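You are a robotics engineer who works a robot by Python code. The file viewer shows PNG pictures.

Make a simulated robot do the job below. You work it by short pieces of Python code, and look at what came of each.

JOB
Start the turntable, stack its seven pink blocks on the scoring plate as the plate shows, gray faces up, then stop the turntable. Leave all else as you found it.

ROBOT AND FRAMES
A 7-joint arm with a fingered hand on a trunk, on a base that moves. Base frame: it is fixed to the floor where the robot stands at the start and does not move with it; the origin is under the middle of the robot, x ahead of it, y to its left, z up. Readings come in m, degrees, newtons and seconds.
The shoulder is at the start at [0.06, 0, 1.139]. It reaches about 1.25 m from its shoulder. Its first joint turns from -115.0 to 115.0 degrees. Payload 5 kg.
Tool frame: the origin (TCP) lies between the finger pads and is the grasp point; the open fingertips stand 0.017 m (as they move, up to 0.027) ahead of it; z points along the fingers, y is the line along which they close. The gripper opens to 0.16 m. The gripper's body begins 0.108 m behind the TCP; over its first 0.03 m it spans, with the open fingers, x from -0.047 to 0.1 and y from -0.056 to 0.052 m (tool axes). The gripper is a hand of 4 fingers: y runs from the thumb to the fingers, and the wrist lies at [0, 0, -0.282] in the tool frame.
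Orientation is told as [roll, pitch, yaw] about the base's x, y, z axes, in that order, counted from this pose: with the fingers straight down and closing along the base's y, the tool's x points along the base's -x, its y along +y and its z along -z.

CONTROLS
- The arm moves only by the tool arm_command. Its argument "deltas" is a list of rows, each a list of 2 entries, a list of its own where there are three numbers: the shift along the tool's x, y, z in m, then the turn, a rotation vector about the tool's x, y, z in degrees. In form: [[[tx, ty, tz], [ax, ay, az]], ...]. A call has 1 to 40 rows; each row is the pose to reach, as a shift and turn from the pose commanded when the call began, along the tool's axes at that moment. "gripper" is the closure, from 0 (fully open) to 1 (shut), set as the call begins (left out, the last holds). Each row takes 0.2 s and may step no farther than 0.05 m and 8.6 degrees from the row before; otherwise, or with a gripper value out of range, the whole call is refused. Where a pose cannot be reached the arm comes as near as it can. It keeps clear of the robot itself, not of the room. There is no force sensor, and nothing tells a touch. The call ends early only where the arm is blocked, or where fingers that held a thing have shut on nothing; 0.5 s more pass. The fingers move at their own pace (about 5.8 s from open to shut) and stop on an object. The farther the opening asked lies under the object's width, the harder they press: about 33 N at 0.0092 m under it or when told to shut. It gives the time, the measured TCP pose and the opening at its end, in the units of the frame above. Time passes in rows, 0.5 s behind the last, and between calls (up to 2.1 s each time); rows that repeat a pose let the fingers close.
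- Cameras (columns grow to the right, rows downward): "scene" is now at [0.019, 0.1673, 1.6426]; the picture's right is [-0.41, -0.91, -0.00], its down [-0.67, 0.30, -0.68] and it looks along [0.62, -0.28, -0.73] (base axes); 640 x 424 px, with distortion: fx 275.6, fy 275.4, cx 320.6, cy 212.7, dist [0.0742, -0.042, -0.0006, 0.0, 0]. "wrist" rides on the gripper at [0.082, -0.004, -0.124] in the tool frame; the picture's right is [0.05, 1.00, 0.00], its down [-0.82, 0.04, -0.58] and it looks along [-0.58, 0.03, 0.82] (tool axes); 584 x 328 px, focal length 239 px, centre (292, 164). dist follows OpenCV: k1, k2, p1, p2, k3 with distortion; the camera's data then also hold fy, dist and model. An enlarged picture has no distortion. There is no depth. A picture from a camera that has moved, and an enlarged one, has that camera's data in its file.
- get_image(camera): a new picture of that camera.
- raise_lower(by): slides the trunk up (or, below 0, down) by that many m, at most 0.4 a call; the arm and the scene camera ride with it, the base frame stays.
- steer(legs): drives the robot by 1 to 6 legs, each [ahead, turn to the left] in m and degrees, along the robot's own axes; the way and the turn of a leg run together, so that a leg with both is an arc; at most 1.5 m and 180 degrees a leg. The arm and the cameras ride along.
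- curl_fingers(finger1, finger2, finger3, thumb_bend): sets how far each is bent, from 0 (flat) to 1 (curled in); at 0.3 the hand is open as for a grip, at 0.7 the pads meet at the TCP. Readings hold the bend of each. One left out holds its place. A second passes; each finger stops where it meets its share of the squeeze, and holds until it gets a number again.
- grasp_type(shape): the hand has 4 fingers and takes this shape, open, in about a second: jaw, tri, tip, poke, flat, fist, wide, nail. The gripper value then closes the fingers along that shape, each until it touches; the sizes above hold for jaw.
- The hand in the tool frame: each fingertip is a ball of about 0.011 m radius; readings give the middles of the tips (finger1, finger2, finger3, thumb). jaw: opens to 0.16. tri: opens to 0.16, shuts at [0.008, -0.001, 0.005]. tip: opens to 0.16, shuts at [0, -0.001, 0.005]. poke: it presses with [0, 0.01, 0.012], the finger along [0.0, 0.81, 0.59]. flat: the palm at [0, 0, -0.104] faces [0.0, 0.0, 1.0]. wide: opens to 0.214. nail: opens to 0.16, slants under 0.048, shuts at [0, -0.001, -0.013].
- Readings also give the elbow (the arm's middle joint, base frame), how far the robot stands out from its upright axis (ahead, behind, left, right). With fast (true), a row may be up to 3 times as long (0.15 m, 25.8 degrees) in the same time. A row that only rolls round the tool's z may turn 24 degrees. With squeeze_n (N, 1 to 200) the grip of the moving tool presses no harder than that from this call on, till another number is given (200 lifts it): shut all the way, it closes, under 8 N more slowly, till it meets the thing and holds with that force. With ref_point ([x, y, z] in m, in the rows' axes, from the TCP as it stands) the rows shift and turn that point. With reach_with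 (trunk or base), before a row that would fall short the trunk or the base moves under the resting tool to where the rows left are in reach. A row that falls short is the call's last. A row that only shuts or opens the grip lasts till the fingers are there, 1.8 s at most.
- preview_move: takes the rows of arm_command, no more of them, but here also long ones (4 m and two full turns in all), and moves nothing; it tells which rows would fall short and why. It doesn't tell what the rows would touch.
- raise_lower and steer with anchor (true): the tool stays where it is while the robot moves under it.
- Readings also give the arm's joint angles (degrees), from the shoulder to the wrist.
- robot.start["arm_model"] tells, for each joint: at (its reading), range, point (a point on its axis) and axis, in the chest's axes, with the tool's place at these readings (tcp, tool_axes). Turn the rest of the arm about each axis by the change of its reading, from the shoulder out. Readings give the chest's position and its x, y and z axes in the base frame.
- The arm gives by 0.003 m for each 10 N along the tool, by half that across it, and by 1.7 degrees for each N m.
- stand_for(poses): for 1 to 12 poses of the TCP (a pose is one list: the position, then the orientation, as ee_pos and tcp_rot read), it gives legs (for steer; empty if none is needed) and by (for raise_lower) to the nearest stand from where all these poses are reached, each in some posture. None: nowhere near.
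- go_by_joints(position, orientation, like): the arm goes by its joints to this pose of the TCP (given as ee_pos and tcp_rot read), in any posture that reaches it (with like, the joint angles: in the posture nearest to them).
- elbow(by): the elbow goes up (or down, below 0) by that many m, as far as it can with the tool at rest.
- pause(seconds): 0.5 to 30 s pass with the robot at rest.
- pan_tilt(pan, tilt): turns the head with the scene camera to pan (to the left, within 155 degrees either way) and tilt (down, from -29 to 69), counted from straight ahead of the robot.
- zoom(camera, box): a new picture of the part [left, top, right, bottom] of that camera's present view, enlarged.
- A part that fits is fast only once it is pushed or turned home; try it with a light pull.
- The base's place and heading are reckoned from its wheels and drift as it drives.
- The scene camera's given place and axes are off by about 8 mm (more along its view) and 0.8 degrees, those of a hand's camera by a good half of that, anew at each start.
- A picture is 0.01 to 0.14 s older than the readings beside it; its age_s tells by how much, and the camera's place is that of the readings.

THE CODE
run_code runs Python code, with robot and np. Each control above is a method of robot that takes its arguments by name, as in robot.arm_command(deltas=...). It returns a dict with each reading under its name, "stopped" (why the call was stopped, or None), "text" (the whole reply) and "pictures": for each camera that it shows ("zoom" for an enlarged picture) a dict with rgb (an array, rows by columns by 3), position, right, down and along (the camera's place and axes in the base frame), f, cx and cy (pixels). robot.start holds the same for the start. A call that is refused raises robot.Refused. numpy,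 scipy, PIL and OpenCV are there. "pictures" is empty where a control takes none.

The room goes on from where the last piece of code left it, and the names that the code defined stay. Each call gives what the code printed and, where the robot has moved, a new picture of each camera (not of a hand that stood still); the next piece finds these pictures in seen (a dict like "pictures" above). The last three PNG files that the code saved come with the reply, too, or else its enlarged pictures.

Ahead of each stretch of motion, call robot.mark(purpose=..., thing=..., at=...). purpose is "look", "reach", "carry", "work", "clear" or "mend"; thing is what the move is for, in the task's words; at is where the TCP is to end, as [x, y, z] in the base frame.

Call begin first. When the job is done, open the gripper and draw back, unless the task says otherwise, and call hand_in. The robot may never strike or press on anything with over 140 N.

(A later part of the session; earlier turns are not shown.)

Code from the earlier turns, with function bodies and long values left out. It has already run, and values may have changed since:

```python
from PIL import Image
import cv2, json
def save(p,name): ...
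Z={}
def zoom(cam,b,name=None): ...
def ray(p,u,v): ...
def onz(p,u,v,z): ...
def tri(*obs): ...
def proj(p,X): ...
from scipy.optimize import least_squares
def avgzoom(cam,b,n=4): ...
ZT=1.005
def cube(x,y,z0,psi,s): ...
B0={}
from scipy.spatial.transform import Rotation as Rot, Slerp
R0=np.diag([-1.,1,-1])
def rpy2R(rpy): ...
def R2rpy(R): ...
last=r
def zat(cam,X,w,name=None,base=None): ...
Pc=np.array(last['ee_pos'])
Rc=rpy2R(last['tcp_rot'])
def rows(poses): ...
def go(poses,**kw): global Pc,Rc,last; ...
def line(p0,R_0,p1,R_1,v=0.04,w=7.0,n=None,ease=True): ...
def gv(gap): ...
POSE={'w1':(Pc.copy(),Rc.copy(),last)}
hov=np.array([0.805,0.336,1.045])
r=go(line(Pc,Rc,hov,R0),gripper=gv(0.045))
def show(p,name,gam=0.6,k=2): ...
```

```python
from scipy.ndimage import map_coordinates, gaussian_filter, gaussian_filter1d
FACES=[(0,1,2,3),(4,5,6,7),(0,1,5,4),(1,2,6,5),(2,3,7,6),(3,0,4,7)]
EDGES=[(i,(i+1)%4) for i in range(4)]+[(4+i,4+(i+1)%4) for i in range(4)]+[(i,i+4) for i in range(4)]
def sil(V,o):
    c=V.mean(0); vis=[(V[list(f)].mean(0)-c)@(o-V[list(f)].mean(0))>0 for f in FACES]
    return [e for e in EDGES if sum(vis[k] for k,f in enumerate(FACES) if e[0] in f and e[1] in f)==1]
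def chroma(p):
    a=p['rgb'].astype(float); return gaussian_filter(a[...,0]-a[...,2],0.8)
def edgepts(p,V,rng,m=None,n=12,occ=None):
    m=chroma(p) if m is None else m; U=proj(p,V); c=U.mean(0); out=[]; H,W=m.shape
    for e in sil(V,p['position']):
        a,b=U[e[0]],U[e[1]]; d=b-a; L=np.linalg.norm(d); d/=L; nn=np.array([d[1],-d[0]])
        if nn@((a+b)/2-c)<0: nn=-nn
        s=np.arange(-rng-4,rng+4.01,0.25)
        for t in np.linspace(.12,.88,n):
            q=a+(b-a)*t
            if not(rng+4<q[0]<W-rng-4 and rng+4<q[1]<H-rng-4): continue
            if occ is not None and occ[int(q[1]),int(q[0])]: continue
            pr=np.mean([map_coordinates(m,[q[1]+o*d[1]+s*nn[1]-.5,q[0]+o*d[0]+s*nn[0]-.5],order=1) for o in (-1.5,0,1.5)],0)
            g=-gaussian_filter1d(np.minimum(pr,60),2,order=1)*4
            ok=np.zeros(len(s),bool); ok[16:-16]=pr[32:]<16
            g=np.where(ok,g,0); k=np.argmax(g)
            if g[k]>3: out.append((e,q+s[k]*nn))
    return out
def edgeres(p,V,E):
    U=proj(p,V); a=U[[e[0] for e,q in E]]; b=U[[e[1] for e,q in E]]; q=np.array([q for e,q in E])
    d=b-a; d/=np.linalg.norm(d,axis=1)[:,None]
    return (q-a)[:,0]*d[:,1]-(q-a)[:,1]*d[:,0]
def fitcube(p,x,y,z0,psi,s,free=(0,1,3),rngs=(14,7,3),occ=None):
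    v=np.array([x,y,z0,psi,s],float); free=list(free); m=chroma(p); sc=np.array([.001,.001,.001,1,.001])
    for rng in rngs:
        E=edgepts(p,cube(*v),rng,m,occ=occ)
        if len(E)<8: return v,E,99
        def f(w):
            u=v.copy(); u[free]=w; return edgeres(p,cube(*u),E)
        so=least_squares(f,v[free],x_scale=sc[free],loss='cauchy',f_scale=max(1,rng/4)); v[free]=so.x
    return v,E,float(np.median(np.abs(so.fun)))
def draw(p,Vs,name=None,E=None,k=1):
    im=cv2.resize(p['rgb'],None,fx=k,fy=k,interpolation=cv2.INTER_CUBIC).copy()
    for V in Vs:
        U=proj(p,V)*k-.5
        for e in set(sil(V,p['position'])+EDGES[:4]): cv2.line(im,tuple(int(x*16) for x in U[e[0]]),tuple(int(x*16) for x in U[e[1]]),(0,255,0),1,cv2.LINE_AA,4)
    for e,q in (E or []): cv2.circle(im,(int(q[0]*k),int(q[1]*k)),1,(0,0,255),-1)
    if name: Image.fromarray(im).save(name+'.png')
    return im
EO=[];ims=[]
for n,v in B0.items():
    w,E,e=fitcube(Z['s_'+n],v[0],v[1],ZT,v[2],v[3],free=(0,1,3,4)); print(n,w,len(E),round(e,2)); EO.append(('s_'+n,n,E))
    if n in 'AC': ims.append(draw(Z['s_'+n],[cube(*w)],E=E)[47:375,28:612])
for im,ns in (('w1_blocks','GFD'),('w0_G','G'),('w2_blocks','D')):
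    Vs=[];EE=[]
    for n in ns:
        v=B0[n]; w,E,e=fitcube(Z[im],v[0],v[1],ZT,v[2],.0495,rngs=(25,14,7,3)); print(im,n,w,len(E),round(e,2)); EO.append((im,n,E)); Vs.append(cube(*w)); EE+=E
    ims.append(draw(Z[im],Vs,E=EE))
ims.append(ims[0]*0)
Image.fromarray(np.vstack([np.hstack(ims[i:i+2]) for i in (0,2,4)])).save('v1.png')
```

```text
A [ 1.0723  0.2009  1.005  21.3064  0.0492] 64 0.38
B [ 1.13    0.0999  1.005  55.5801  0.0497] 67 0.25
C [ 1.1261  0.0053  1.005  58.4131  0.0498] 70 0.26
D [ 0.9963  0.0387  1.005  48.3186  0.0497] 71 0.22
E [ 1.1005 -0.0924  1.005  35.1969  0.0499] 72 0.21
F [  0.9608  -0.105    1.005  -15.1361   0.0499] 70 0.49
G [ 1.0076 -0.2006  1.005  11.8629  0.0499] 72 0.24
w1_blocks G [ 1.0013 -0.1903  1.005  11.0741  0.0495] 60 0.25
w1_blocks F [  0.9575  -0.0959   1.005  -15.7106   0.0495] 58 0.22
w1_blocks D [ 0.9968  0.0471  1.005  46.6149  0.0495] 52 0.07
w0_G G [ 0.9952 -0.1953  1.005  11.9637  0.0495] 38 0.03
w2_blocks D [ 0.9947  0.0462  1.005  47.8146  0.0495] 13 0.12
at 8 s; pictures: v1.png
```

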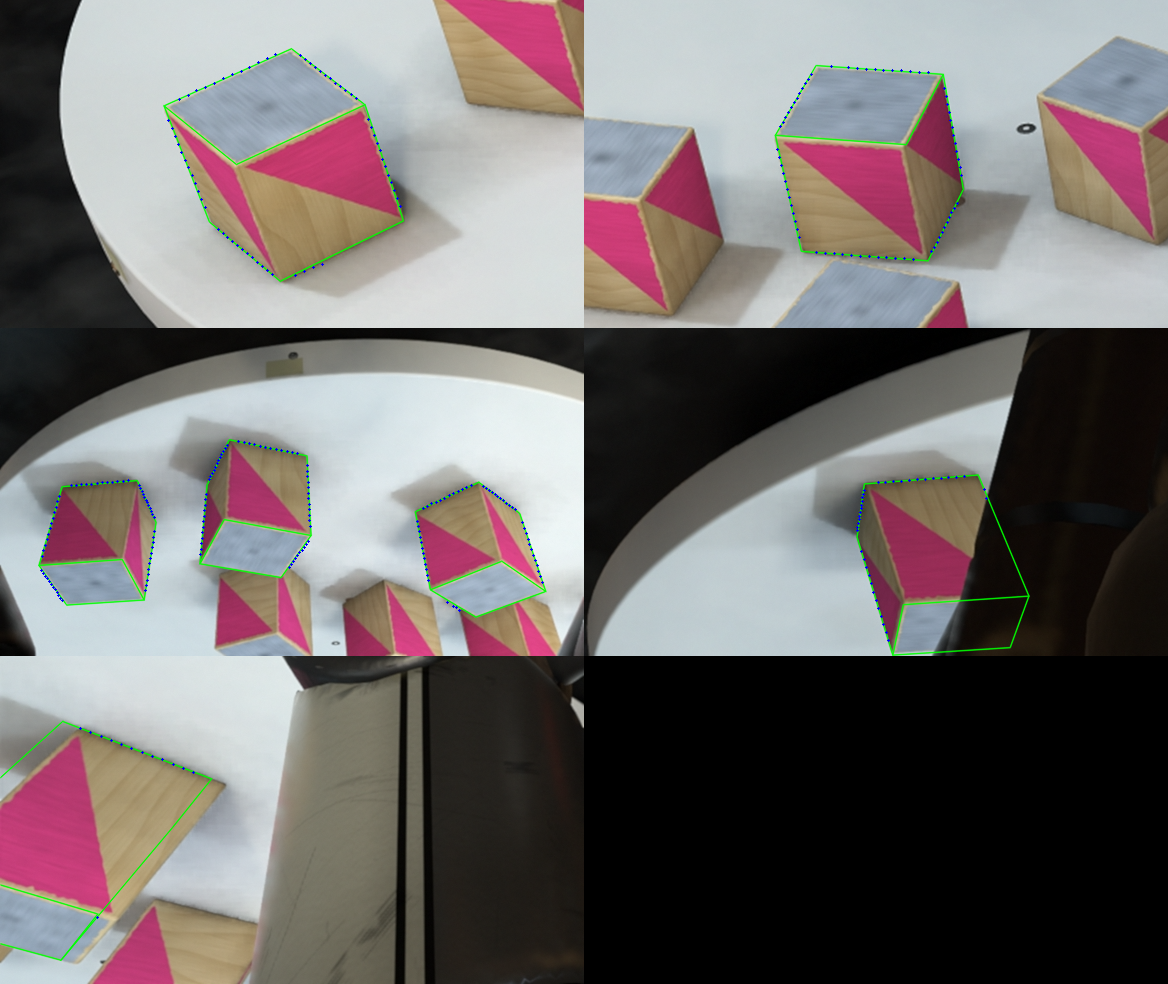

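```python
def Cm(p):
    M=np.c_[p['right'],p['down'],p['along']]; u,_,vt=np.linalg.svd(M); return u@vt
# nominal wrist mount from readings
pm=[];Rm=[]
for p,r in ((robot.start['pictures']['wrist'],robot.start),(Z['w1'],POSE['w1'][2]),(Z['w2'],POSE['w2'][2])):
    R=rpy2R(r['tcp_rot']); pm.append(R.T@(p['position']-r['ee_pos'])); Rm.append(R.T@Cm(p))
print(np.array(pm)); print([Rot.from_matrix(x).as_rotvec(degrees=True) for x in Rm])
AM=robot.start['arm_model']
def fk(q,r):
    P=np.array(AM['tcp']);R=np.array(AM['tool_axes']).T
    for i in range(6,-1,-1):
        a=np.array(AM['axis'][i]);a=a/np.linalg.norm(a);o=np.array(AM['point'][i]);Q=Rot.from_rotvec(a*np.radians(q[i]-AM['at'][i])).as_matrix()
        P=o+Q@(P-o);R=Q@R
    A=np.array(r['chest axes']).T
    return np.array(r['chest position'])+A@P,A@R
for k in ('w1','w2'):
    P,R,r=POSE[k]; a,b=fk(r['joint angles'],r); print(k,P,r['ee_pos'],a,R2rpy(b),Z[k]['position']-R@np.array([0.082,-0.004,-0.124]))
print(Z['w0']['position'],Z['w0_plate']['position'],Z['w1_plate']['position'],Z['w1']['position'],Z['w2']['position'],Z['w2_sw']['position'])
```

```text
[[ 0.0802 -0.0051 -0.1248]
 [ 0.0814 -0.0043 -0.1256]
 [ 0.0812 -0.0038 -0.1253]]
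[array([-28.0925, -26.7043,  84.0768]), array([-28.2456, -26.783 ,  83.9929]), array([-28.0196, -26.7931,  84.203 ])]
w1 [ 0.68  -0.1    1.115] [0.6816, -0.1014, 1.1132] [ 0.6807 -0.1007  1.1135] [-0.1354  0.0764  0.0961] [ 0.6824 -0.1016  1.1149]
w2 [0.805 0.336 1.045] [0.8059, 0.3334, 1.0438] [0.8058 0.3352 1.0435] [-0.141   0.0537  0.2202] [0.8069 0.3335 1.0452]
[ 0.5358 -0.427   1.2399] [ 0.5358 -0.427   1.2399] [ 0.6004 -0.1056  1.2389] [ 0.6004 -0.1056  1.2389] [0.7249 0.3295 1.1692] [0.7249 0.3295 1.1692]
at 8 s; pictures: none, as the robot has not moved
```

```python
CAL={'s':np.zeros(6),'w':np.zeros(6)}
def corr(p,c,d=None):
    q=dict(p); M=Cm(p); pos=p['position']+M@c[:3]; M=M@Rot.from_rotvec(c[3:]).as_matrix()
    if d is not None: pos=pos+d[:3]; M=Rot.from_rotvec(d[3:]).as_matrix()@M
    q['position']=pos; q['right'],q['down'],q['along']=M.T; return q
PO=[] # point obs: image, name, uv, sigma
sp=[(134,166),(213,141),(243,199),(162,226),(230,136),(307,112),(340,168),(262,194),(323,107),(397,83),(434,137),(358,162)]
wp=[(429,283),(338,277),(354,185),(451,193),(318,275),(228,268),(233,175),(332,183),(208,267),(116,260),(109,165),(210,173)]
def refsq(p,q):
    g=gaussian_filter(p['rgb'].astype(float).mean(2),.8); q=np.array(q,float); Ls=[]
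    for i in range(4):
        a,b=q[i],q[(i+1)%4]; d=(b-a)/np.linalg.norm(b-a); n=np.array([d[1],-d[0]]); s=np.arange(-4,4,.1); P=[]
        for t in np.linspace(.1,.9,25):
            c=a+(b-a)*t; pr=map_coordinates(g,[c[1]+s*n[1]-.5,c[0]+s*n[0]-.5],order=1); w=np.maximum(0,(pr.max()+pr.min())/2-pr); P.append(c+n*(w@s)/w.sum())
        P=np.array(P); m=P.mean(0); nn=np.linalg.svd(P-m)[2][1]; Ls.append(np.r_[nn,-nn@m])
    o=[np.cross(Ls[i-1],Ls[i]) for i in range(4)]; return [x[:2]/x[2] for x in o]
for im,L in (('s_plate',sp),('w1_plate',wp)):
    for k in range(3):
        for j,uv in enumerate(refsq(Z[im],L[4*k:4*k+4])): PO.append((im,'p%d'%(4*k+j),uv,.4))
PO+=[('w0_plate','p10',(291,221),1),('w0_plate','p11',(372.5,227),1),('w0_plate','p6',(388,228.5),1),('w0_plate','p5',(346,297.5),1),('w0_plate','p12',(343,3),2),('s_plate','p12',(569,258),2),('s_plate','p13',(430,55),1),('w1_plate','p13',(64,280),1)]
for n,a,b in [('b0',(779,116),(411,766)),('b1',(776,392),(329,553)),('b2',(343,343),(878,398)),('b3',(382,244),(848,499)),('b4',(308,238),(933,474)),('b5',(827,294),(377,657))][:5]:
    PO+=[('w2_sw',n,np.array(a)/2,1),('s_sw',n,np.array(b)/2,1.5)]
names=sorted({o[1] for o in PO}); BN=list(B0)
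ft=np.array(POSE['w2'][2]['fingertips']); R2=rpy2R(POSE['w2'][2]['tcp_rot']); P2=np.array(POSE['w2'][2]['ee_pos'])
dprior={'w0':np.zeros(3),'w1':np.array([-.0005,.0003,.0002]),'w2':np.array([0,.0012,-.0002])}
def unpack(x):
    c={'s':x[:6],'w':x[6:12]}; d={k:x[12+6*i:18+6*i] for i,k in enumerate(('w0','w1','w2'))}
    zp,zb,zt_,s=x[30:34]; b={n:x[34+3*i:37+3*i] for i,n in enumerate(BN)}
    pt={n:np.r_[x[55+2*i:57+2*i],zp if n[0]=='p' else zb] for i,n in enumerate(names)}
    return c,d,zp,zb,zt_,s,b,pt
def camof(im,c,d): return corr(Z[im],c[im[0]],d.get(im[:2]))
def res(x):
    c,d,zp,zb,zt_,s,b,pt=unpack(x); out=[c['s'][:3]/.006,c['s'][3:]/np.radians(.6),c['w'][:3]/.0035,c['w'][3:]/np.radians(.35)]
    for k in d: out+=[(d[k][:3]-dprior[k])/.0006,d[k][3:]/np.radians(.08)]
    cams={im:camof(im,c,d) for im in {o[0] for o in PO}|{o[0] for o in EO}|{'s2_hand'}}
    for im,n,uv,sg in PO: out.append((proj(cams[im],pt[n])[0]-uv)/sg)
    for im,n,E in EO: out.append(edgeres(cams[im],cube(b[n][0],b[n][1],zt_,b[n][2],s),E)/1.5)
    T=P2+d['w2'][:3]+ft@R2.T
    out+=[(proj(cams['w2_sw'],T[1])[0]-np.array([868,569])/2)/5,(proj(cams['w2_sw'],T[3])[0]-np.array([170,546])/2)/7,(proj(cams['s2_hand'],T[1])[0]-np.array([366,566])/2)/2.5,(proj(cams['s2_hand'],T[3])[0]-np.array([685,452])/2)/4]
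    return np.concatenate(out)
x0=np.r_[np.zeros(30),.936,.96,ZT,.05,np.ravel([B0[n][:3] for n in BN]),np.ravel([onz(Z[o[0]],*o[2],.936 if n[0]=='p' else .96)[:2] for n in names for o in [next(o for o in PO if o[1]==n)]])]
EO=[o for o in EO if o[0]!='w2_blocks']
for it in range(2):
    so=least_squares(res,x0,x_scale='jac',loss='soft_l1',f_scale=1.5); x0=so.x
    c,d,zp,zb,zt_,s,b,pt=unpack(so.x)
    if it==0:
        EO=[(im,n,edgepts(camof(im,c,d),cube(b[n][0],b[n][1],zt_,b[n][2],s),8 if im[:2]=='w2' else 4)) for im,n in [(o[0],o[1]) for o in EO]+[('w2_blocks','D')]]
    sd=np.sqrt(np.diag(np.linalg.inv(so.jac.T@so.jac)))
    print('cost',so.cost,len(so.fun),{k:(v[:3],np.degrees(v[3:])) for k,v in c.items()},zp,zb,zt_,s,sd[30:36],so.fun[-8:])
print(d); print(b); CAL={k:v.copy() for k,v in c.items()}
SQ=np.array([np.mean([pt['p%d'%(4*k+j)] for j in range(4)],0) for k in range(3)]); print(SQ,[pt[n] for n in ('b0','b1','b2')], np.linalg.norm(pt['p0']-pt['p1']))
cw,cs=camof('w2_sw',c,d),camof('s_sw',c,d)
print('slider top',tri((cw,644/2,372/2),(cs,478/2,461/2)))
for zz in (zb,zb+.014): print([onz(cw,u/2,v/2,zz) for u,v in [(592,268),(692,272),(578,425),(688,430),(703,318)]],[onz(cs,u/2,v/2,zz) for u,v in [(465,602),(590,564),(414,425),(540,389)]])
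```

```text
cost 31.004576693941214 816 {'s': (array([-0.0002, -0.0027, -0.009 ]), array([-0.5588, -0.4452,  0.8824])), 'w': (array([-0.0028, -0.0001,  0.0025]), array([-0.0125, -0.0792,  0.2099]))} 0.9256181095238531 0.9448189796688674 0.9998970265925698 0.050332967403988196 [0.0021 0.0021 0.0022 0.0001 0.0022 0.001 ] [-0.597  -0.3955  0.1618  0.1169 -0.5578 -0.7302  0.2492  0.6993]
cost 37.89357369173847 861 {'s': (array([ 0.0014, -0.0031, -0.0089]), array([-0.5678, -0.5241,  0.8157])), 'w': (array([-0.0031, -0.    ,  0.0022]), array([-0.0383,  0.0163,  0.1365]))} 0.9264832087782305 0.9439425459861243 1.000737093106046 0.05028860667424348 [0.002  0.002  0.002  0.0001 0.0019 0.001 ] [-0.673  -0.471   0.1871 -0.0093 -0.5723 -0.9311  0.205   0.6276]
{'w0': array([ 0.0001,  0.0001,  0.0006,  0.0011, -0.001 , -0.0006]), 'w1': array([-0.0007,  0.0002, -0.    , -0.0011,  0.0007,  0.    ]), 'w2': array([ 0.0001,  0.0011, -0.0006,  0.0001,  0.0002,  0.0004])}
{'A': array([ 1.0839,  0.2094, 20.5123]), 'B': array([ 1.1393,  0.1068, 54.6116]), 'C': array([ 1.1321,  0.0112, 57.6726]), 'D': array([ 1.0021,  0.0454, 47.1833]), 'E': array([ 1.1029, -0.0868, 34.1819]), 'F': array([  0.962,  -0.099, -15.508]), 'G': array([ 1.006 , -0.1945, 11.145 ])}
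[[ 0.7141 -0.0277  0.9265]
 [ 0.7122 -0.0937  0.9265]
 [ 0.7102 -0.1597  0.9265]] [array([0.79  , 0.3702, 0.9439]), array([0.8323, 0.3764, 0.9439]), array([0.8278, 0.3083, 0.9439])] 0.05362837677724849
slider top (array([0.8231, 0.3533, 0.9593]), [9.277845533160118e-05, 9.277845533176777e-05])
[array([0.8137, 0.3457, 0.9439]), array([0.8136, 0.3608, 0.9439]), array([0.84  , 0.3457, 0.9439]), array([0.84  , 0.3634, 0.9439]), array([0.8209, 0.3634, 0.9439])] [array([0.8152, 0.3613, 0.9439]), array([0.8148, 0.3459, 0.9439]), array([0.8492, 0.3643, 0.9439]), array([0.8485, 0.3486, 0.9439])]
[array([0.8083, 0.3446, 0.9579]), array([0.8081, 0.3587, 0.9579]), array([0.8329, 0.3446, 0.9579]), array([0.8329, 0.3611, 0.9579]), array([0.8149, 0.3611, 0.9579])] [array([0.8011, 0.3575, 0.9579]), array([0.8008, 0.3424, 0.9579]), array([0.8344, 0.3604, 0.9579]), array([0.8338, 0.345 , 0.9579])]
at 8 s; pictures: none, as the robot has not moved
```

```python
ZP,ZB,ZT,SZ=zp,zb,zt_,s; BL0={k:v.copy() for k,v in b.items()}
cS=corr(seen['scene'],CAL['s']); cW=corr(Z['w2'],CAL['w'])
best=[]
for z in np.arange(0.7,1.0,0.02):
    best.append((abs(onz(cS,122,280,z)[1]-onz(cW,478,80,z)[1]),z,onz(cS,122,280,z)))
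_,zl,pl=min(best,key=lambda a:a[0]); print('left table edge',zl,pl)
assert zl<0.95 or pl[1]>0.5
Pc=Pc+np.array([0.001,-0.0013,-0.0015]); Rc=Rot.from_rotvec([-.1,.07,.15],degrees=True).as_matrix()@Rc
robot.mark(purpose='reach',thing='turntable switch',at=[0.823,0.346,0.963])
r=go(line(Pc,Rc,[0.823,0.346,0.963],R0,v=0.02))
zoom('wrist',[215,95,395,196],'w3_sw'); zoom('scene',[150,205,210,245],'s3_sw'); show(Z['w3_sw'],'v1'); show(Z['s3_sw'],'v2')
```

```text
left table edge 0.8600000000000001 [0.7714 0.5649 0.86  ]
t 9.3 pos [0.8218, 0.3471, 0.9642] rot [-0.1, 0.2, -0.2] gap 0.0451 err [-0.0012  0.0011  0.0012] [-0.1  0.2 -0.2] stopped None
at 9 s; pictures: scene, wrist, s3_sw.png, v1.png, v2.png
```

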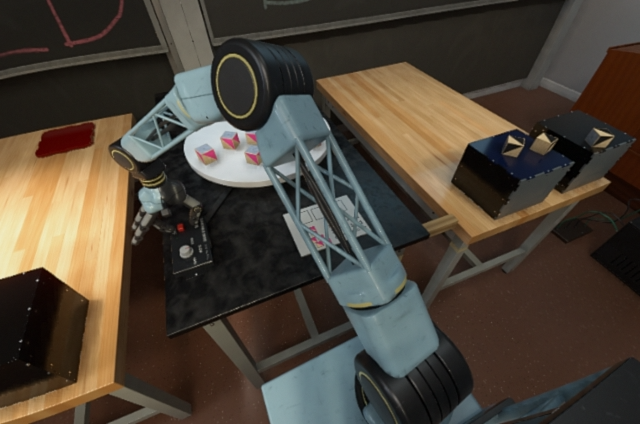

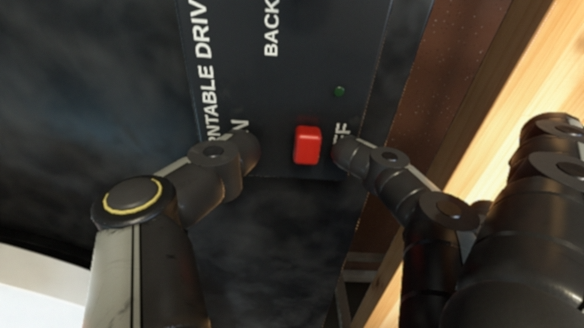

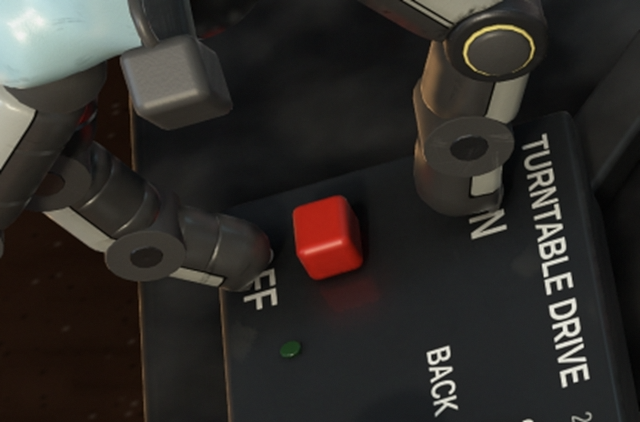

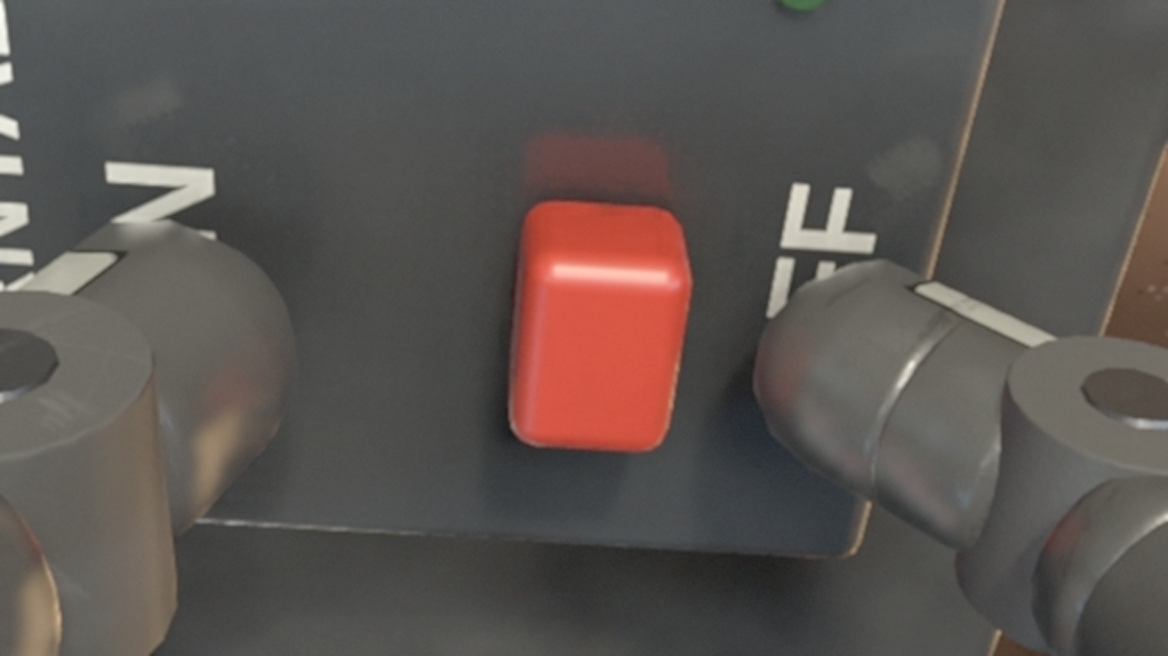

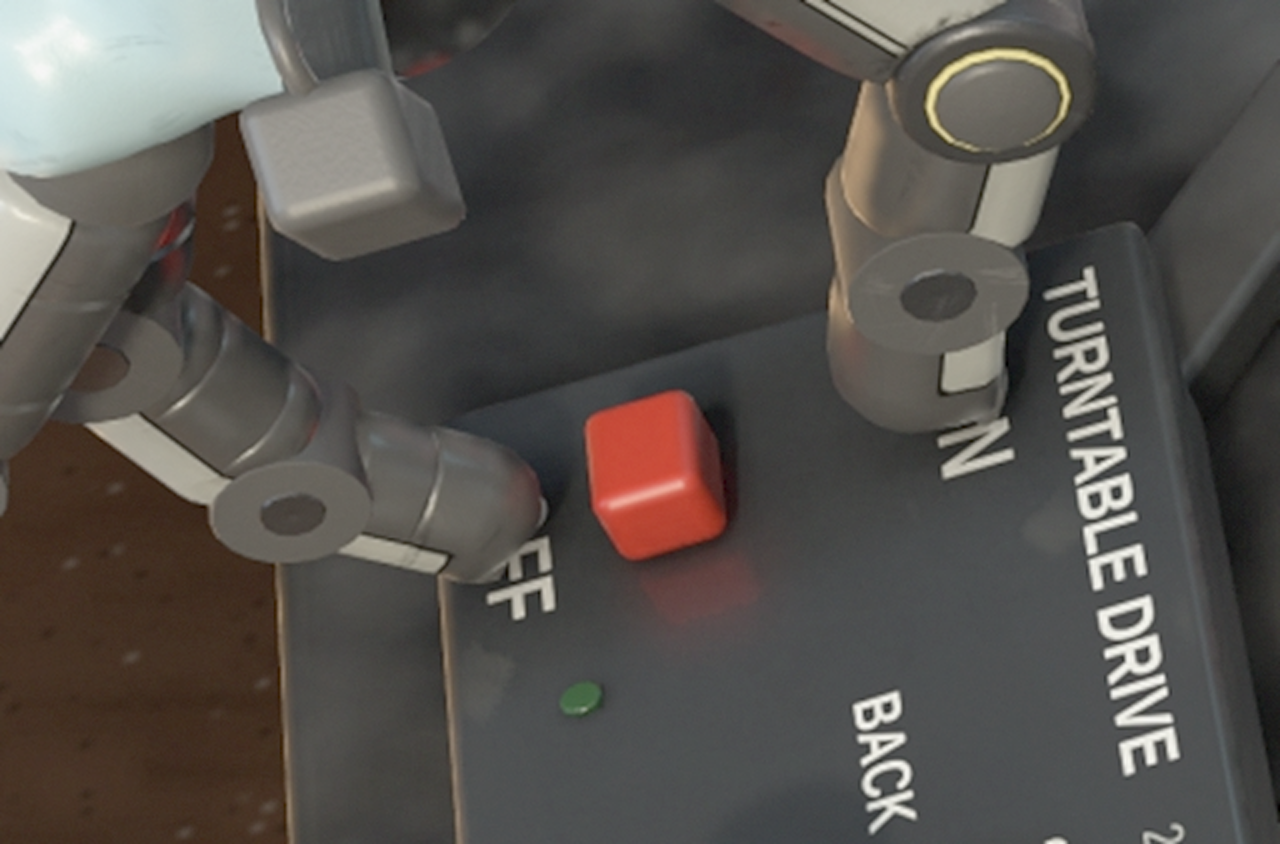

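```python
cw=corr(Z['w3_sw'],CAL['w']); cs=corr(Z['s_sw'],CAL['s']); cs3=corr(Z['s3_sw'],CAL['s'])
print(tri((cw,215/2,170/2),(cs,848/2,499/2)),tri((cw,105/2,162/2),(cs,933/2,474/2)),pt['b3'],pt['b4'])
print('slider',tri((cw,601/2,360/2),(cs3,642/2,446/2)))
print('finger',tri((cw,866/2,372/2),(cs3,470/2,508/2)))
r=last; print(np.array(r['ee_pos'])+np.array(r['fingertips'])@rpy2R(r['tcp_rot']).T, fk(r['joint angles'],r)[0])
print({k:v for k,v in robot.get_image(camera='wrist').items() if k!='pictures'})
```

```text
(array([0.8114, 0.314 , 0.9444]), [0.00016820654280132785, 0.0001682065428014033]) (array([0.8109, 0.3032, 0.9447]), [0.00024267014606143465, 0.00024267014606116824]) [0.8117 0.3142 0.9439] [0.8113 0.3033 0.9439]
slider (array([0.8227, 0.3524, 0.9596]), [0.00010147102764737991, 0.00010147102764728197])
finger (array([0.8252, 0.3791, 0.9558]), [0.0003142620125718352, 0.0003142620125717963])
[[0.7926 0.4716 0.9785]
 [0.8221 0.3797 0.9585]
 [0.8522 0.4715 0.9791]
 [0.822  0.3126 0.9602]] [0.8236 0.3474 0.9649]
{'stopped': None, 'text': 'taken', 'taken': ''}
at 9 s; pictures: none, as the robot has not moved
```

```python
robot.mark(purpose='work',thing='turntable switch to ON',at=[0.822,0.317,0.9615])
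ys=[0.341,0.335,0.329,0.323,0.319,0.317]
r=go([(np.array([0.8225,y,0.9612]),R0) for y in ys]); print(r['fingertips'])
zoom('scene',[150,205,210,245],'s4_sw')
```

```text
t 10.9 pos [0.8218, 0.3174, 0.9622] rot [0.0, 0.2, -0.2] gap 0.0452 err [-0.0007  0.0004  0.001 ] [ 0.   0.2 -0.2] stopped None
[[0.0293, 0.124, -0.0147], [-0.0002, 0.0326, 0.0056], [-0.0302, 0.1214, -0.0107], [-0.0003, -0.0345, 0.0041]]
at 11 s; pictures: scene, wrist, s4_sw.png
```

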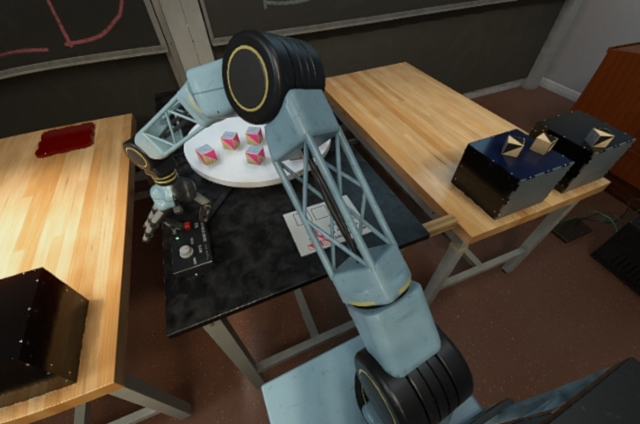

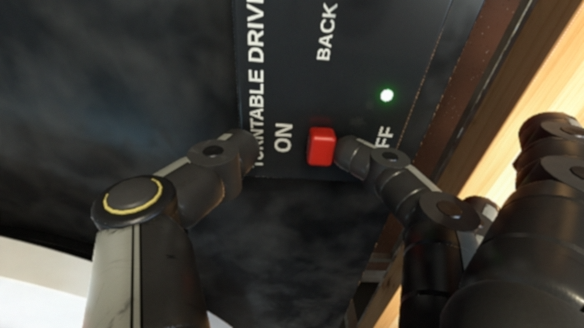

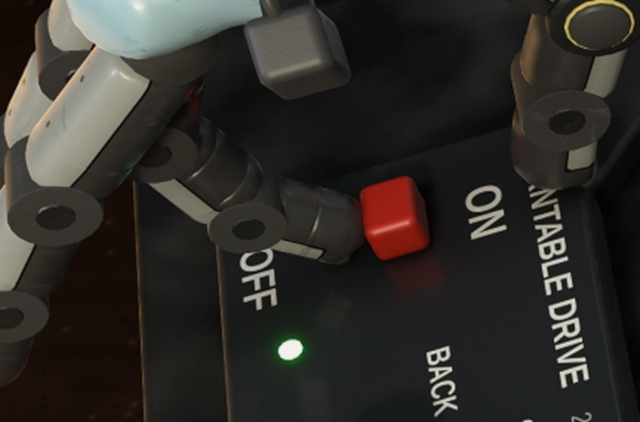

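```python
ct=corr(Z['s_tt'],CAL['s'])
g=gaussian_filter(Z['s_tt']['rgb'].astype(float).mean(2),.8)
cc=np.array([1.168,-0.028,.305])
for it in range(3):
    pts=[]
    for a in np.radians(np.r_[-100:101:4,150:215:4]):
        X=np.array([[cc[0]+q*np.cos(a),cc[1]+q*np.sin(a),ZT] for q in cc[2]+np.linspace(-.012,.012,97)]); U=proj(ct,X)
        pr=map_coordinates(g,[U[:,1]-.5,U[:,0]-.5],order=1); pts.append(X[np.argmin(gaussian_filter1d(pr,3,order=1))])
    pts=np.array(pts); so=least_squares(lambda c:np.linalg.norm(pts[:,:2]-c[:2],axis=1)-c[2],cc,loss='cauchy',f_scale=.001); cc=so.x
print(cc,np.median(np.abs(so.fun))); CT=cc[:2].copy()
def rot2(a): a=np.radians(a); return np.array([[np.cos(a),-np.sin(a)],[np.sin(a),np.cos(a)]])
def bpose(n,th): v=BL0[n]; return np.r_[CT+rot2(th)@(v[:2]-CT),v[2]+th]
def bcube(n,th): v=bpose(n,th); return cube(v[0],v[1],ZT,v[2],SZ)
for n,v in BL0.items(): d=v[:2]-CT; a=np.degrees(np.arctan2(d[1],d[0]))%360; print(n,round(np.hypot(*d),4),round(a,1),round((v[2]-a+45)%90-45,1))
ON=list(BL0)
def theta(p,lo=0,hi=360):
    q=corr(p,CAL['s']); m=chroma(p); M=(m>35).astype(np.float32); best=[]
    for th in np.arange(lo,hi,1.):
        im=np.zeros(M.shape,np.uint8)
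        for n in ON: cv2.fillConvexPoly(im,cv2.convexHull(proj(q,bcube(n,th)).astype(np.int32)),1)
        best.append(((im*M).sum()/np.sqrt(im.sum()+1),th))
    th=max(best)[1]
    for rng in (5,2.5):
        Es={n:edgepts(q,bcube(n,th),rng,m,n=8) for n in ON}
        so=least_squares(lambda t:np.concatenate([edgeres(q,bcube(n,t[0]),E) for n,E in Es.items() if E]),[th],loss='cauchy',f_scale=1); th=so.x[0]
    return th,float(np.median(np.abs(so.fun))),len(so.fun)
TTB=[172,82,342,195]
pa=zoom('scene',TTB)
robot.mark(purpose='clear',thing='turntable switch',at=[0.83,0.30,1.12])
r=go([(np.array(p),R0) for p in [(0.8225,0.320,0.968),(0.8225,0.322,0.99),(0.823,0.321,1.025),(0.825,0.316,1.065),(0.828,0.308,1.10),(0.83,0.30,1.12)]],gripper=gv(0.09))
pb=zoom('scene',TTB); pc=zoom('scene',TTB)
print(theta(pa,-30,30),theta(pb,-60,60),theta(pc,-60,60))
```

```text
[ 1.1707 -0.0184  0.3041] 0.00022575965027435418
A 0.2439 110.9 -0.4
B 0.1291 104.1 40.5
C 0.0486 142.5 5.2
D 0.1802 159.3 -22.1
E 0.0962 225.2 -11.1
F 0.2237 201.1 -36.6
G 0.2411 226.9 -35.8
t 15.0 pos [0.8275, 0.2996, 1.1207] rot [0.0, -0.1, -0.2] gap 0.0907 err [-0.0025 -0.0004  0.0007] [-0.  -0.1 -0.2] stopped None
(np.float64(8.38881733717265), 0.383214252481308, 161) (np.float64(14.422089067684672), 0.4922969280468399, 195) (np.float64(14.670270991767088), 0.4824883604708492, 196)
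at 15 s; pictures: scene, wrist, 064_zoom.png, 066_zoom.png, 067_zoom.png
```

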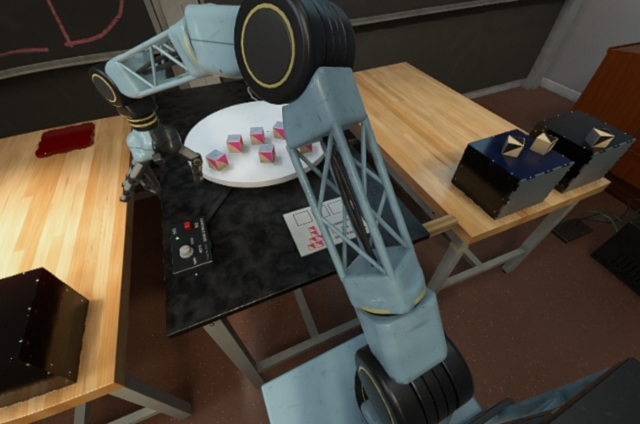

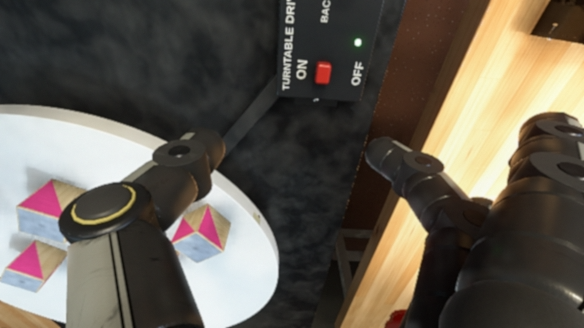

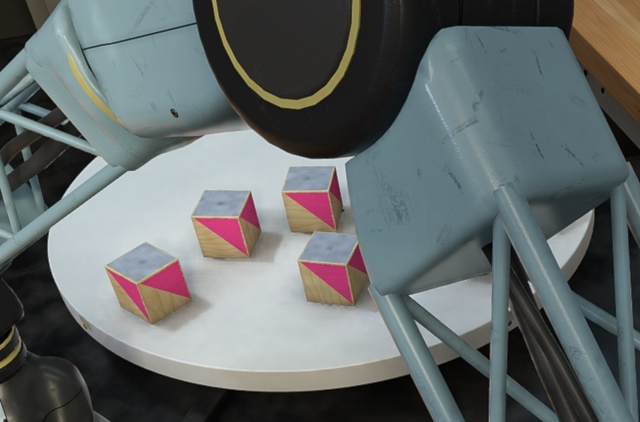

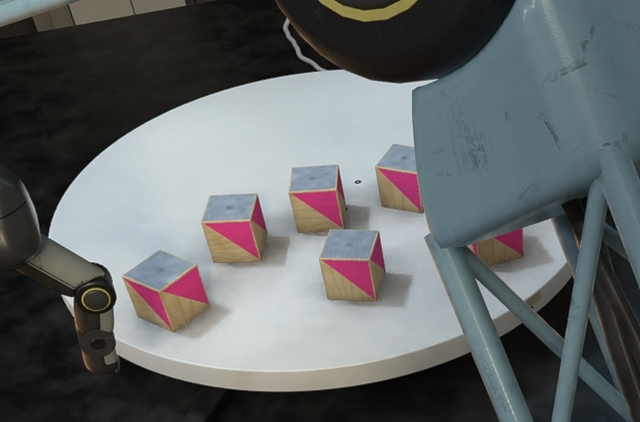

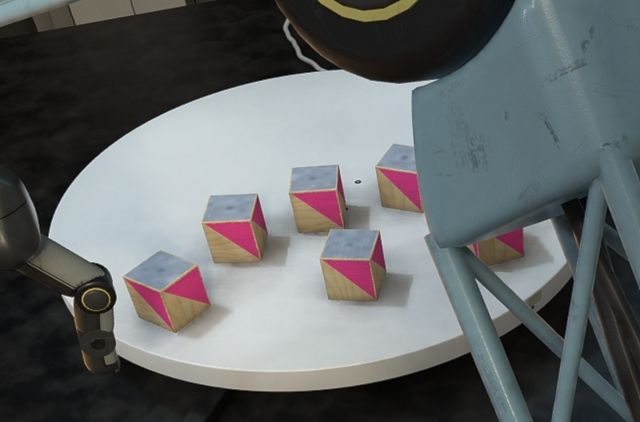

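```python
import time
TH=[(15.0,14.42)]; OM=3.3
def Ry(yaw,tilt=0): return rpy2R([0,0,yaw])@Rot.from_euler('y',tilt,degrees=True).as_matrix()
def spheres(g):
    L=[(0,g/2+.011,.006,.011),(0,g/2+.022,-.006,.012),(0,g/2+.033,-.018,.015),(0,g/2+.05,-.05,.016),(0,-g/2-.012,.004,.013),(0,-g/2-.025,-.022,.017),(0,-g/2-.04,-.055,.02),(.085,-.004,-.124,.02)]
    for sx in (.03,-.03): L+=[(sx,.124,-.012,.012),(sx,.11,-.04,.015)]
    return np.array(L)
def clear(P,R,g,others):
    S_=spheres(g); W=P+S_[:,:3]@R.T; best=1
    for x,y,z0,psi in others:
        d=W-[x,y,z0+SZ/2]; d[:,:2]=d[:,:2]@rot2(psi)
        best=min(best,(np.linalg.norm(np.maximum(np.abs(d)-SZ/2,0),axis=1)-S_[:,3]).min())
    return best
GZ=0.038
def options(n,az,tilt=0,rest=None):
    v=BL0[n]; d=v[:2]-CT; th=az-np.degrees(np.arctan2(d[1],d[0])); b=bpose(n,th)
    oth=[(*bpose(m,th)[:2],ZT,bpose(m,th)[2]) for m in (rest if rest is not None else ON) if m!=n]
    y0=(b[2]+45)%90-45
    return b[:2],[(round(y0-90*k,1),round(clear(np.r_[b[:2],ZT+GZ],Ry(y0-90*k,tilt),.075,oth),3)) for k in range(4)]
for n in ON: print(n,options(n,180))
b=bpose('A',52); print(b)
robot.mark(purpose='reach',thing='first pink block on the turntable',at=[b[0],b[1],ZT+GZ])
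r=go(line(Pc,Rc,[b[0],b[1],1.11],Ry(b[2]-90),v=0.03),gripper=gv(0.10))
pa=zoom('scene',TTB); w0=time.time(); time.sleep(0.7); pb=zoom('scene',TTB); w1=time.time(); pv=robot.preview_move(deltas=[[[0,0,0],[0,0,0]]]); pc=zoom('scene',TTB); w2=time.time()
a_=[theta(p,10,60) for p in (pa,pb,pc)]; print(a_,w1-w0,w2-w1,time.time()-w2,pv.keys())
TH.append((r['t'],a_[0][0])); print((TH[-1][1]-TH[0][1])/(TH[-1][0]-TH[0][0]))
```

```text
A (array([ 0.9268, -0.0184]), [(np.float64(-0.4), np.float64(0.074)), (np.float64(-90.4), np.float64(-0.012)), (np.float64(-180.4), np.float64(0.049)), (np.float64(-270.4), np.float64(0.012))])
B (array([ 1.0416, -0.0184]), [(np.float64(40.5), np.float64(0.008)), (np.float64(-49.5), np.float64(0.023)), (np.float64(-139.5), np.float64(0.004)), (np.float64(-229.5), np.float64(-0.008))])
C (array([ 1.1221, -0.0184]), [(np.float64(5.2), np.float64(0.0)), (np.float64(-84.8), np.float64(0.026)), (np.float64(-174.8), np.float64(-0.012)), (np.float64(-264.8), np.float64(-0.012))])
D (array([ 0.9905, -0.0184]), [(np.float64(-22.1), np.float64(-0.007)), (np.float64(-112.1), np.float64(-0.003)), (np.float64(-202.1), np.float64(-0.007)), (np.float64(-292.1), np.float64(0.033))])
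E (array([ 1.0745, -0.0184]), [(np.float64(-11.1), np.float64(-0.0)), (np.float64(-101.1), np.float64(0.013)), (np.float64(-191.1), np.float64(0.032)), (np.float64(-281.1), np.float64(-0.012))])
F (array([ 0.947 , -0.0184]), [(np.float64(-36.6), np.float64(-0.0)), (np.float64(-126.6), np.float64(-0.012)), (np.float64(-216.6), np.float64(0.016)), (np.float64(-306.6), np.float64(0.033))])
G (array([ 0.9296, -0.0184]), [(np.float64(-35.8), np.float64(-0.012)), (np.float64(-125.8), np.float64(0.018)), (np.float64(-215.8), np.float64(0.001)), (np.float64(-305.8), np.float64(0.051))])
[ 0.9377  0.0534 72.5123]
t 18.0 pos [0.9376, 0.0528, 1.1105] rot [0.0, 0.0, -17.5] gap 0.0982 err [-0.0001 -0.0006  0.0005] [ 0.    0.   -0.01] stopped None
[(np.float64(24.435523744978696), 0.7477985869699029, 229), (np.float64(27.073092025070643), 0.520358447610616, 219), (np.float64(27.496308516570878), 0.6038671890496783, 223)] 3.4108290672302246 2.4422767162323 0.3258674144744873 dict_keys(['stopped', 'text', 'every row is in reach', 'fingertips at the last pose, as now bent (base frame)', 'pictures'])
3.3385079149928987
at 19 s; pictures: scene, wrist, 070_zoom.png, 071_zoom.png, 073_zoom.png
```

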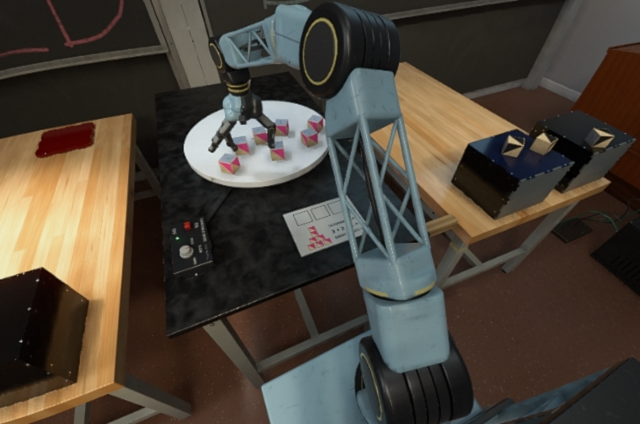

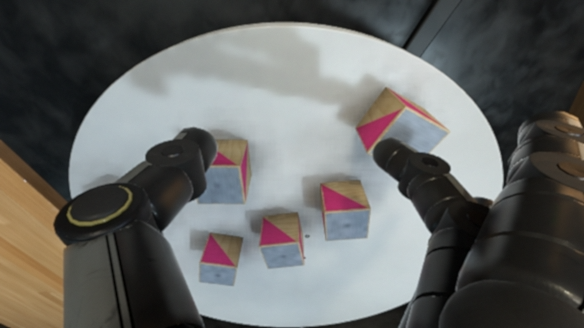

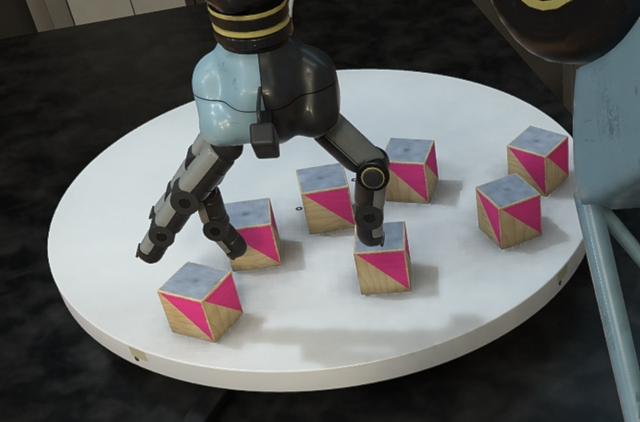

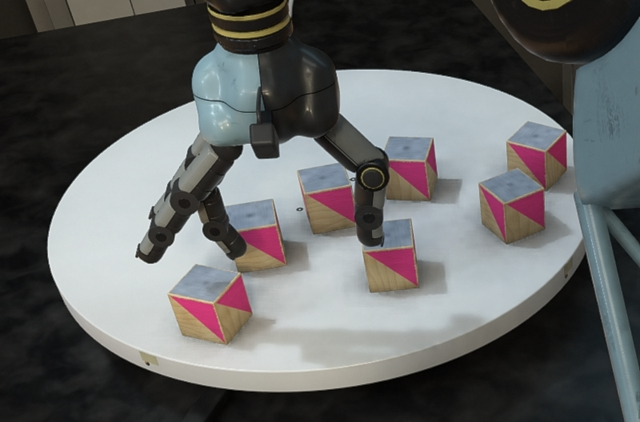

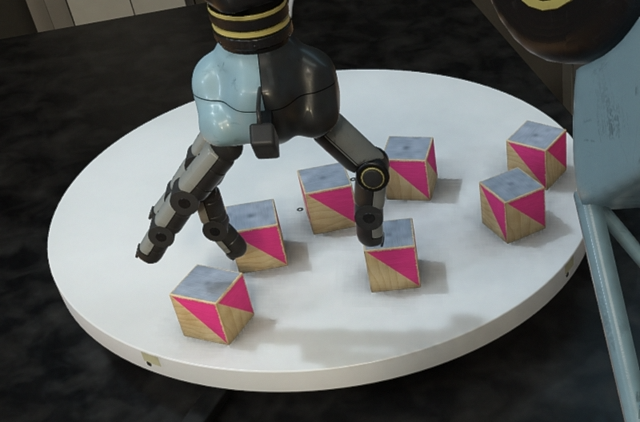

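```python
pw=zoom('wrist',[170,70,490,250]); ps=zoom('scene',[195,110,335,190])
th=theta(ps,25,42); print(th)
qs=corr(ps,CAL['s']); qw=corr(pw,CAL['w'])
for n in ON:
    b=bpose(n,th[0]); w,E,e=fitcube(qs,b[0],b[1],ZT,b[2],SZ,rngs=(5,2.5)); print(n,'scene',w[[0,1,3]]-b,len(E),round(e,2))
for n in 'ABD':
    b=bpose(n,th[0]-.25); w,E,e=fitcube(qw,b[0],b[1],ZT,b[2],SZ,rngs=(8,3)); print(n,'wrist',w[[0,1,3]]-b,len(E),round(e,2))
draw(qw,[bcube(n,th[0]-.25) for n in ON],'v1',k=2);
```

```text
(np.float64(35.592551608307225), 0.99572748613258, 237)
A scene [ 0.0018 -0.      0.2395] 60 0.25
B scene [ 0.0013 -0.0009 -1.1652] 58 0.23
C scene [ 0.0001 -0.0013 -0.5661] 33 0.04
D scene [ 0.0001 -0.0004 -0.603 ] 60 0.24
E scene [-0.0004 -0.0007 -1.6292] 53 0.32
F scene [-0.0011 -0.0006 -1.7586] 50 0.22
G scene [-0.0002 -0.002   0.0046] 44 0.25
A wrist [ 0.001   0.0009 -0.6963] 64 0.27
B wrist [ 0.0002  0.0001 -0.9995] 63 0.3
D wrist [-0.0009  0.0009 -0.6573] 34 0.19
at 21 s; pictures: v1.png
```

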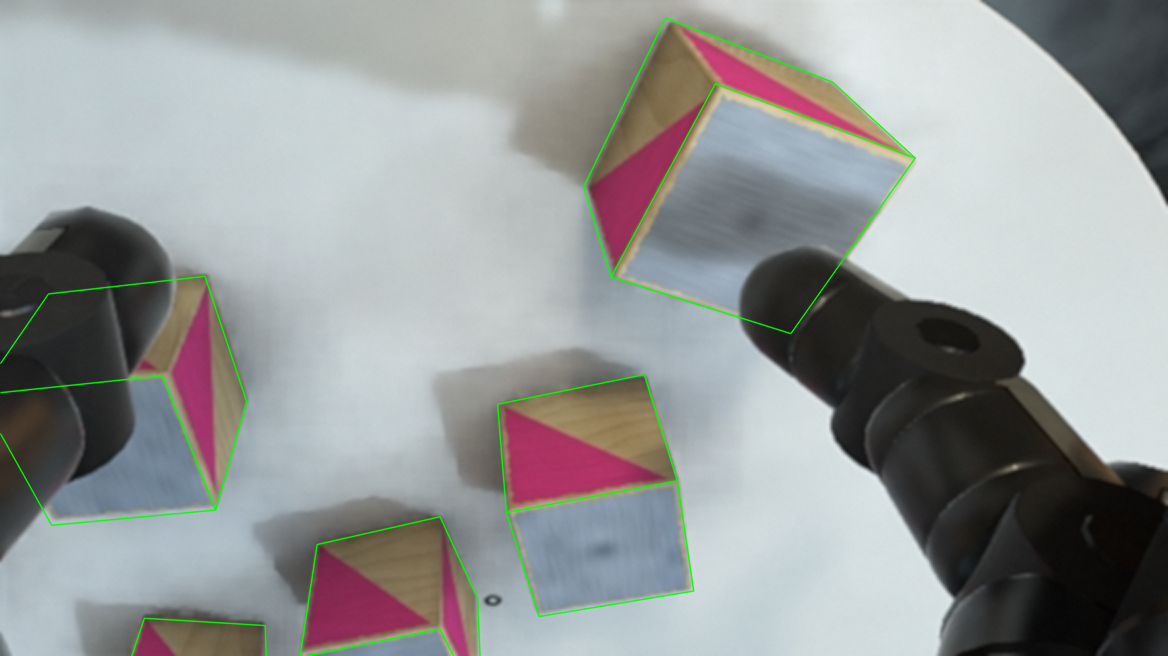

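```python
Pc=Pc+np.array([-0.0007,0,0.0007]); Rc=Rot.from_rotvec([0,.03,-.08],degrees=True).as_matrix()@Rc
OM=3.34
def th_at(t): return TH[-1][1]+OM*(t-TH[-1][0])
def wait_until(th):
    r=robot.pause(seconds=0.5)
    while True:
        dt=(th-th_at(r['t']))/OM-0.1
        if dt<0.3: return r
        r=robot.pause(seconds=float(np.clip(dt,0.5,30)))
def pick_rows(n,th0,yaw_ref,tilt=0,gz=GZ,nt=13):
    z0=Pc[2]; zg=ZT+gz; out=[]
    fr=[.12,.38,.68,.9,1.]+[1.]*(nt-5); zs=[z0+(zg-z0)*f for f in fr]+[zg+.006,zg+.022]
    for i,z in enumerate(zs):
        b=bpose(n,th0+OM*(0.2*(i+1)+0.27)); yaw=yaw_ref+(b[2]-yaw_ref+45)%90-45
        out.append((np.array([b[0],b[1],z]),Ry(yaw,tilt)))
    return out
for n in BL0: BL0[n][2]-=0.6
BL0['A'][:2]+=rot2(-35.6)@np.array([0.0012,0.0004])
robot.mark(purpose='reach',thing='first pink block on the turntable',at=[*bpose('A',59)[:2].tolist(),ZT+GZ])
r=wait_until(51.0); t0=r['t']; th0=th_at(t0)
P=pick_rows('A',th0,-15); p,R=P[-1]
P+=[(p+[-0.002,-0.003,0.025],R),(p+[-0.008,-0.005,0.047],R),(p+[-0.018,-0.006,0.06],R)]
r=go(P,gripper=1,squeeze_n=14); print(t0,th0,len(P),r['fingertips'])
pa=zoom('scene',TTB); zoom('wrist',[170,70,410,205],'w_hold')
ON.remove('A'); a_=theta(pa,th_at(r['t'])-8,th_at(r['t'])+8); print(a_,th_at(r['t'])); TH.append((r['t'],a_[0]))
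save(pa,'v1.png')
```

```text
t 30.1 pos [0.912, 0.0094, 1.1189] rot [0.0, -0.1, -8.7] gap 0.0458 err [ 0.0002  0.0016 -0.0018] [-0.01 -0.1  -0.36] stopped None
25.9 50.82152374497869 18 [[0.0302, 0.0951, 0.0047], [-0.0005, 0.0299, 0.0065], [-0.0302, 0.1026, 0.0006], [0.0004, -0.038, 0.0042]]
(np.float64(63.53689426118398), 1.7179082790602658, 151) 64.8495237449787
at 30 s; pictures: scene, wrist, w_hold.png, v1.png
```

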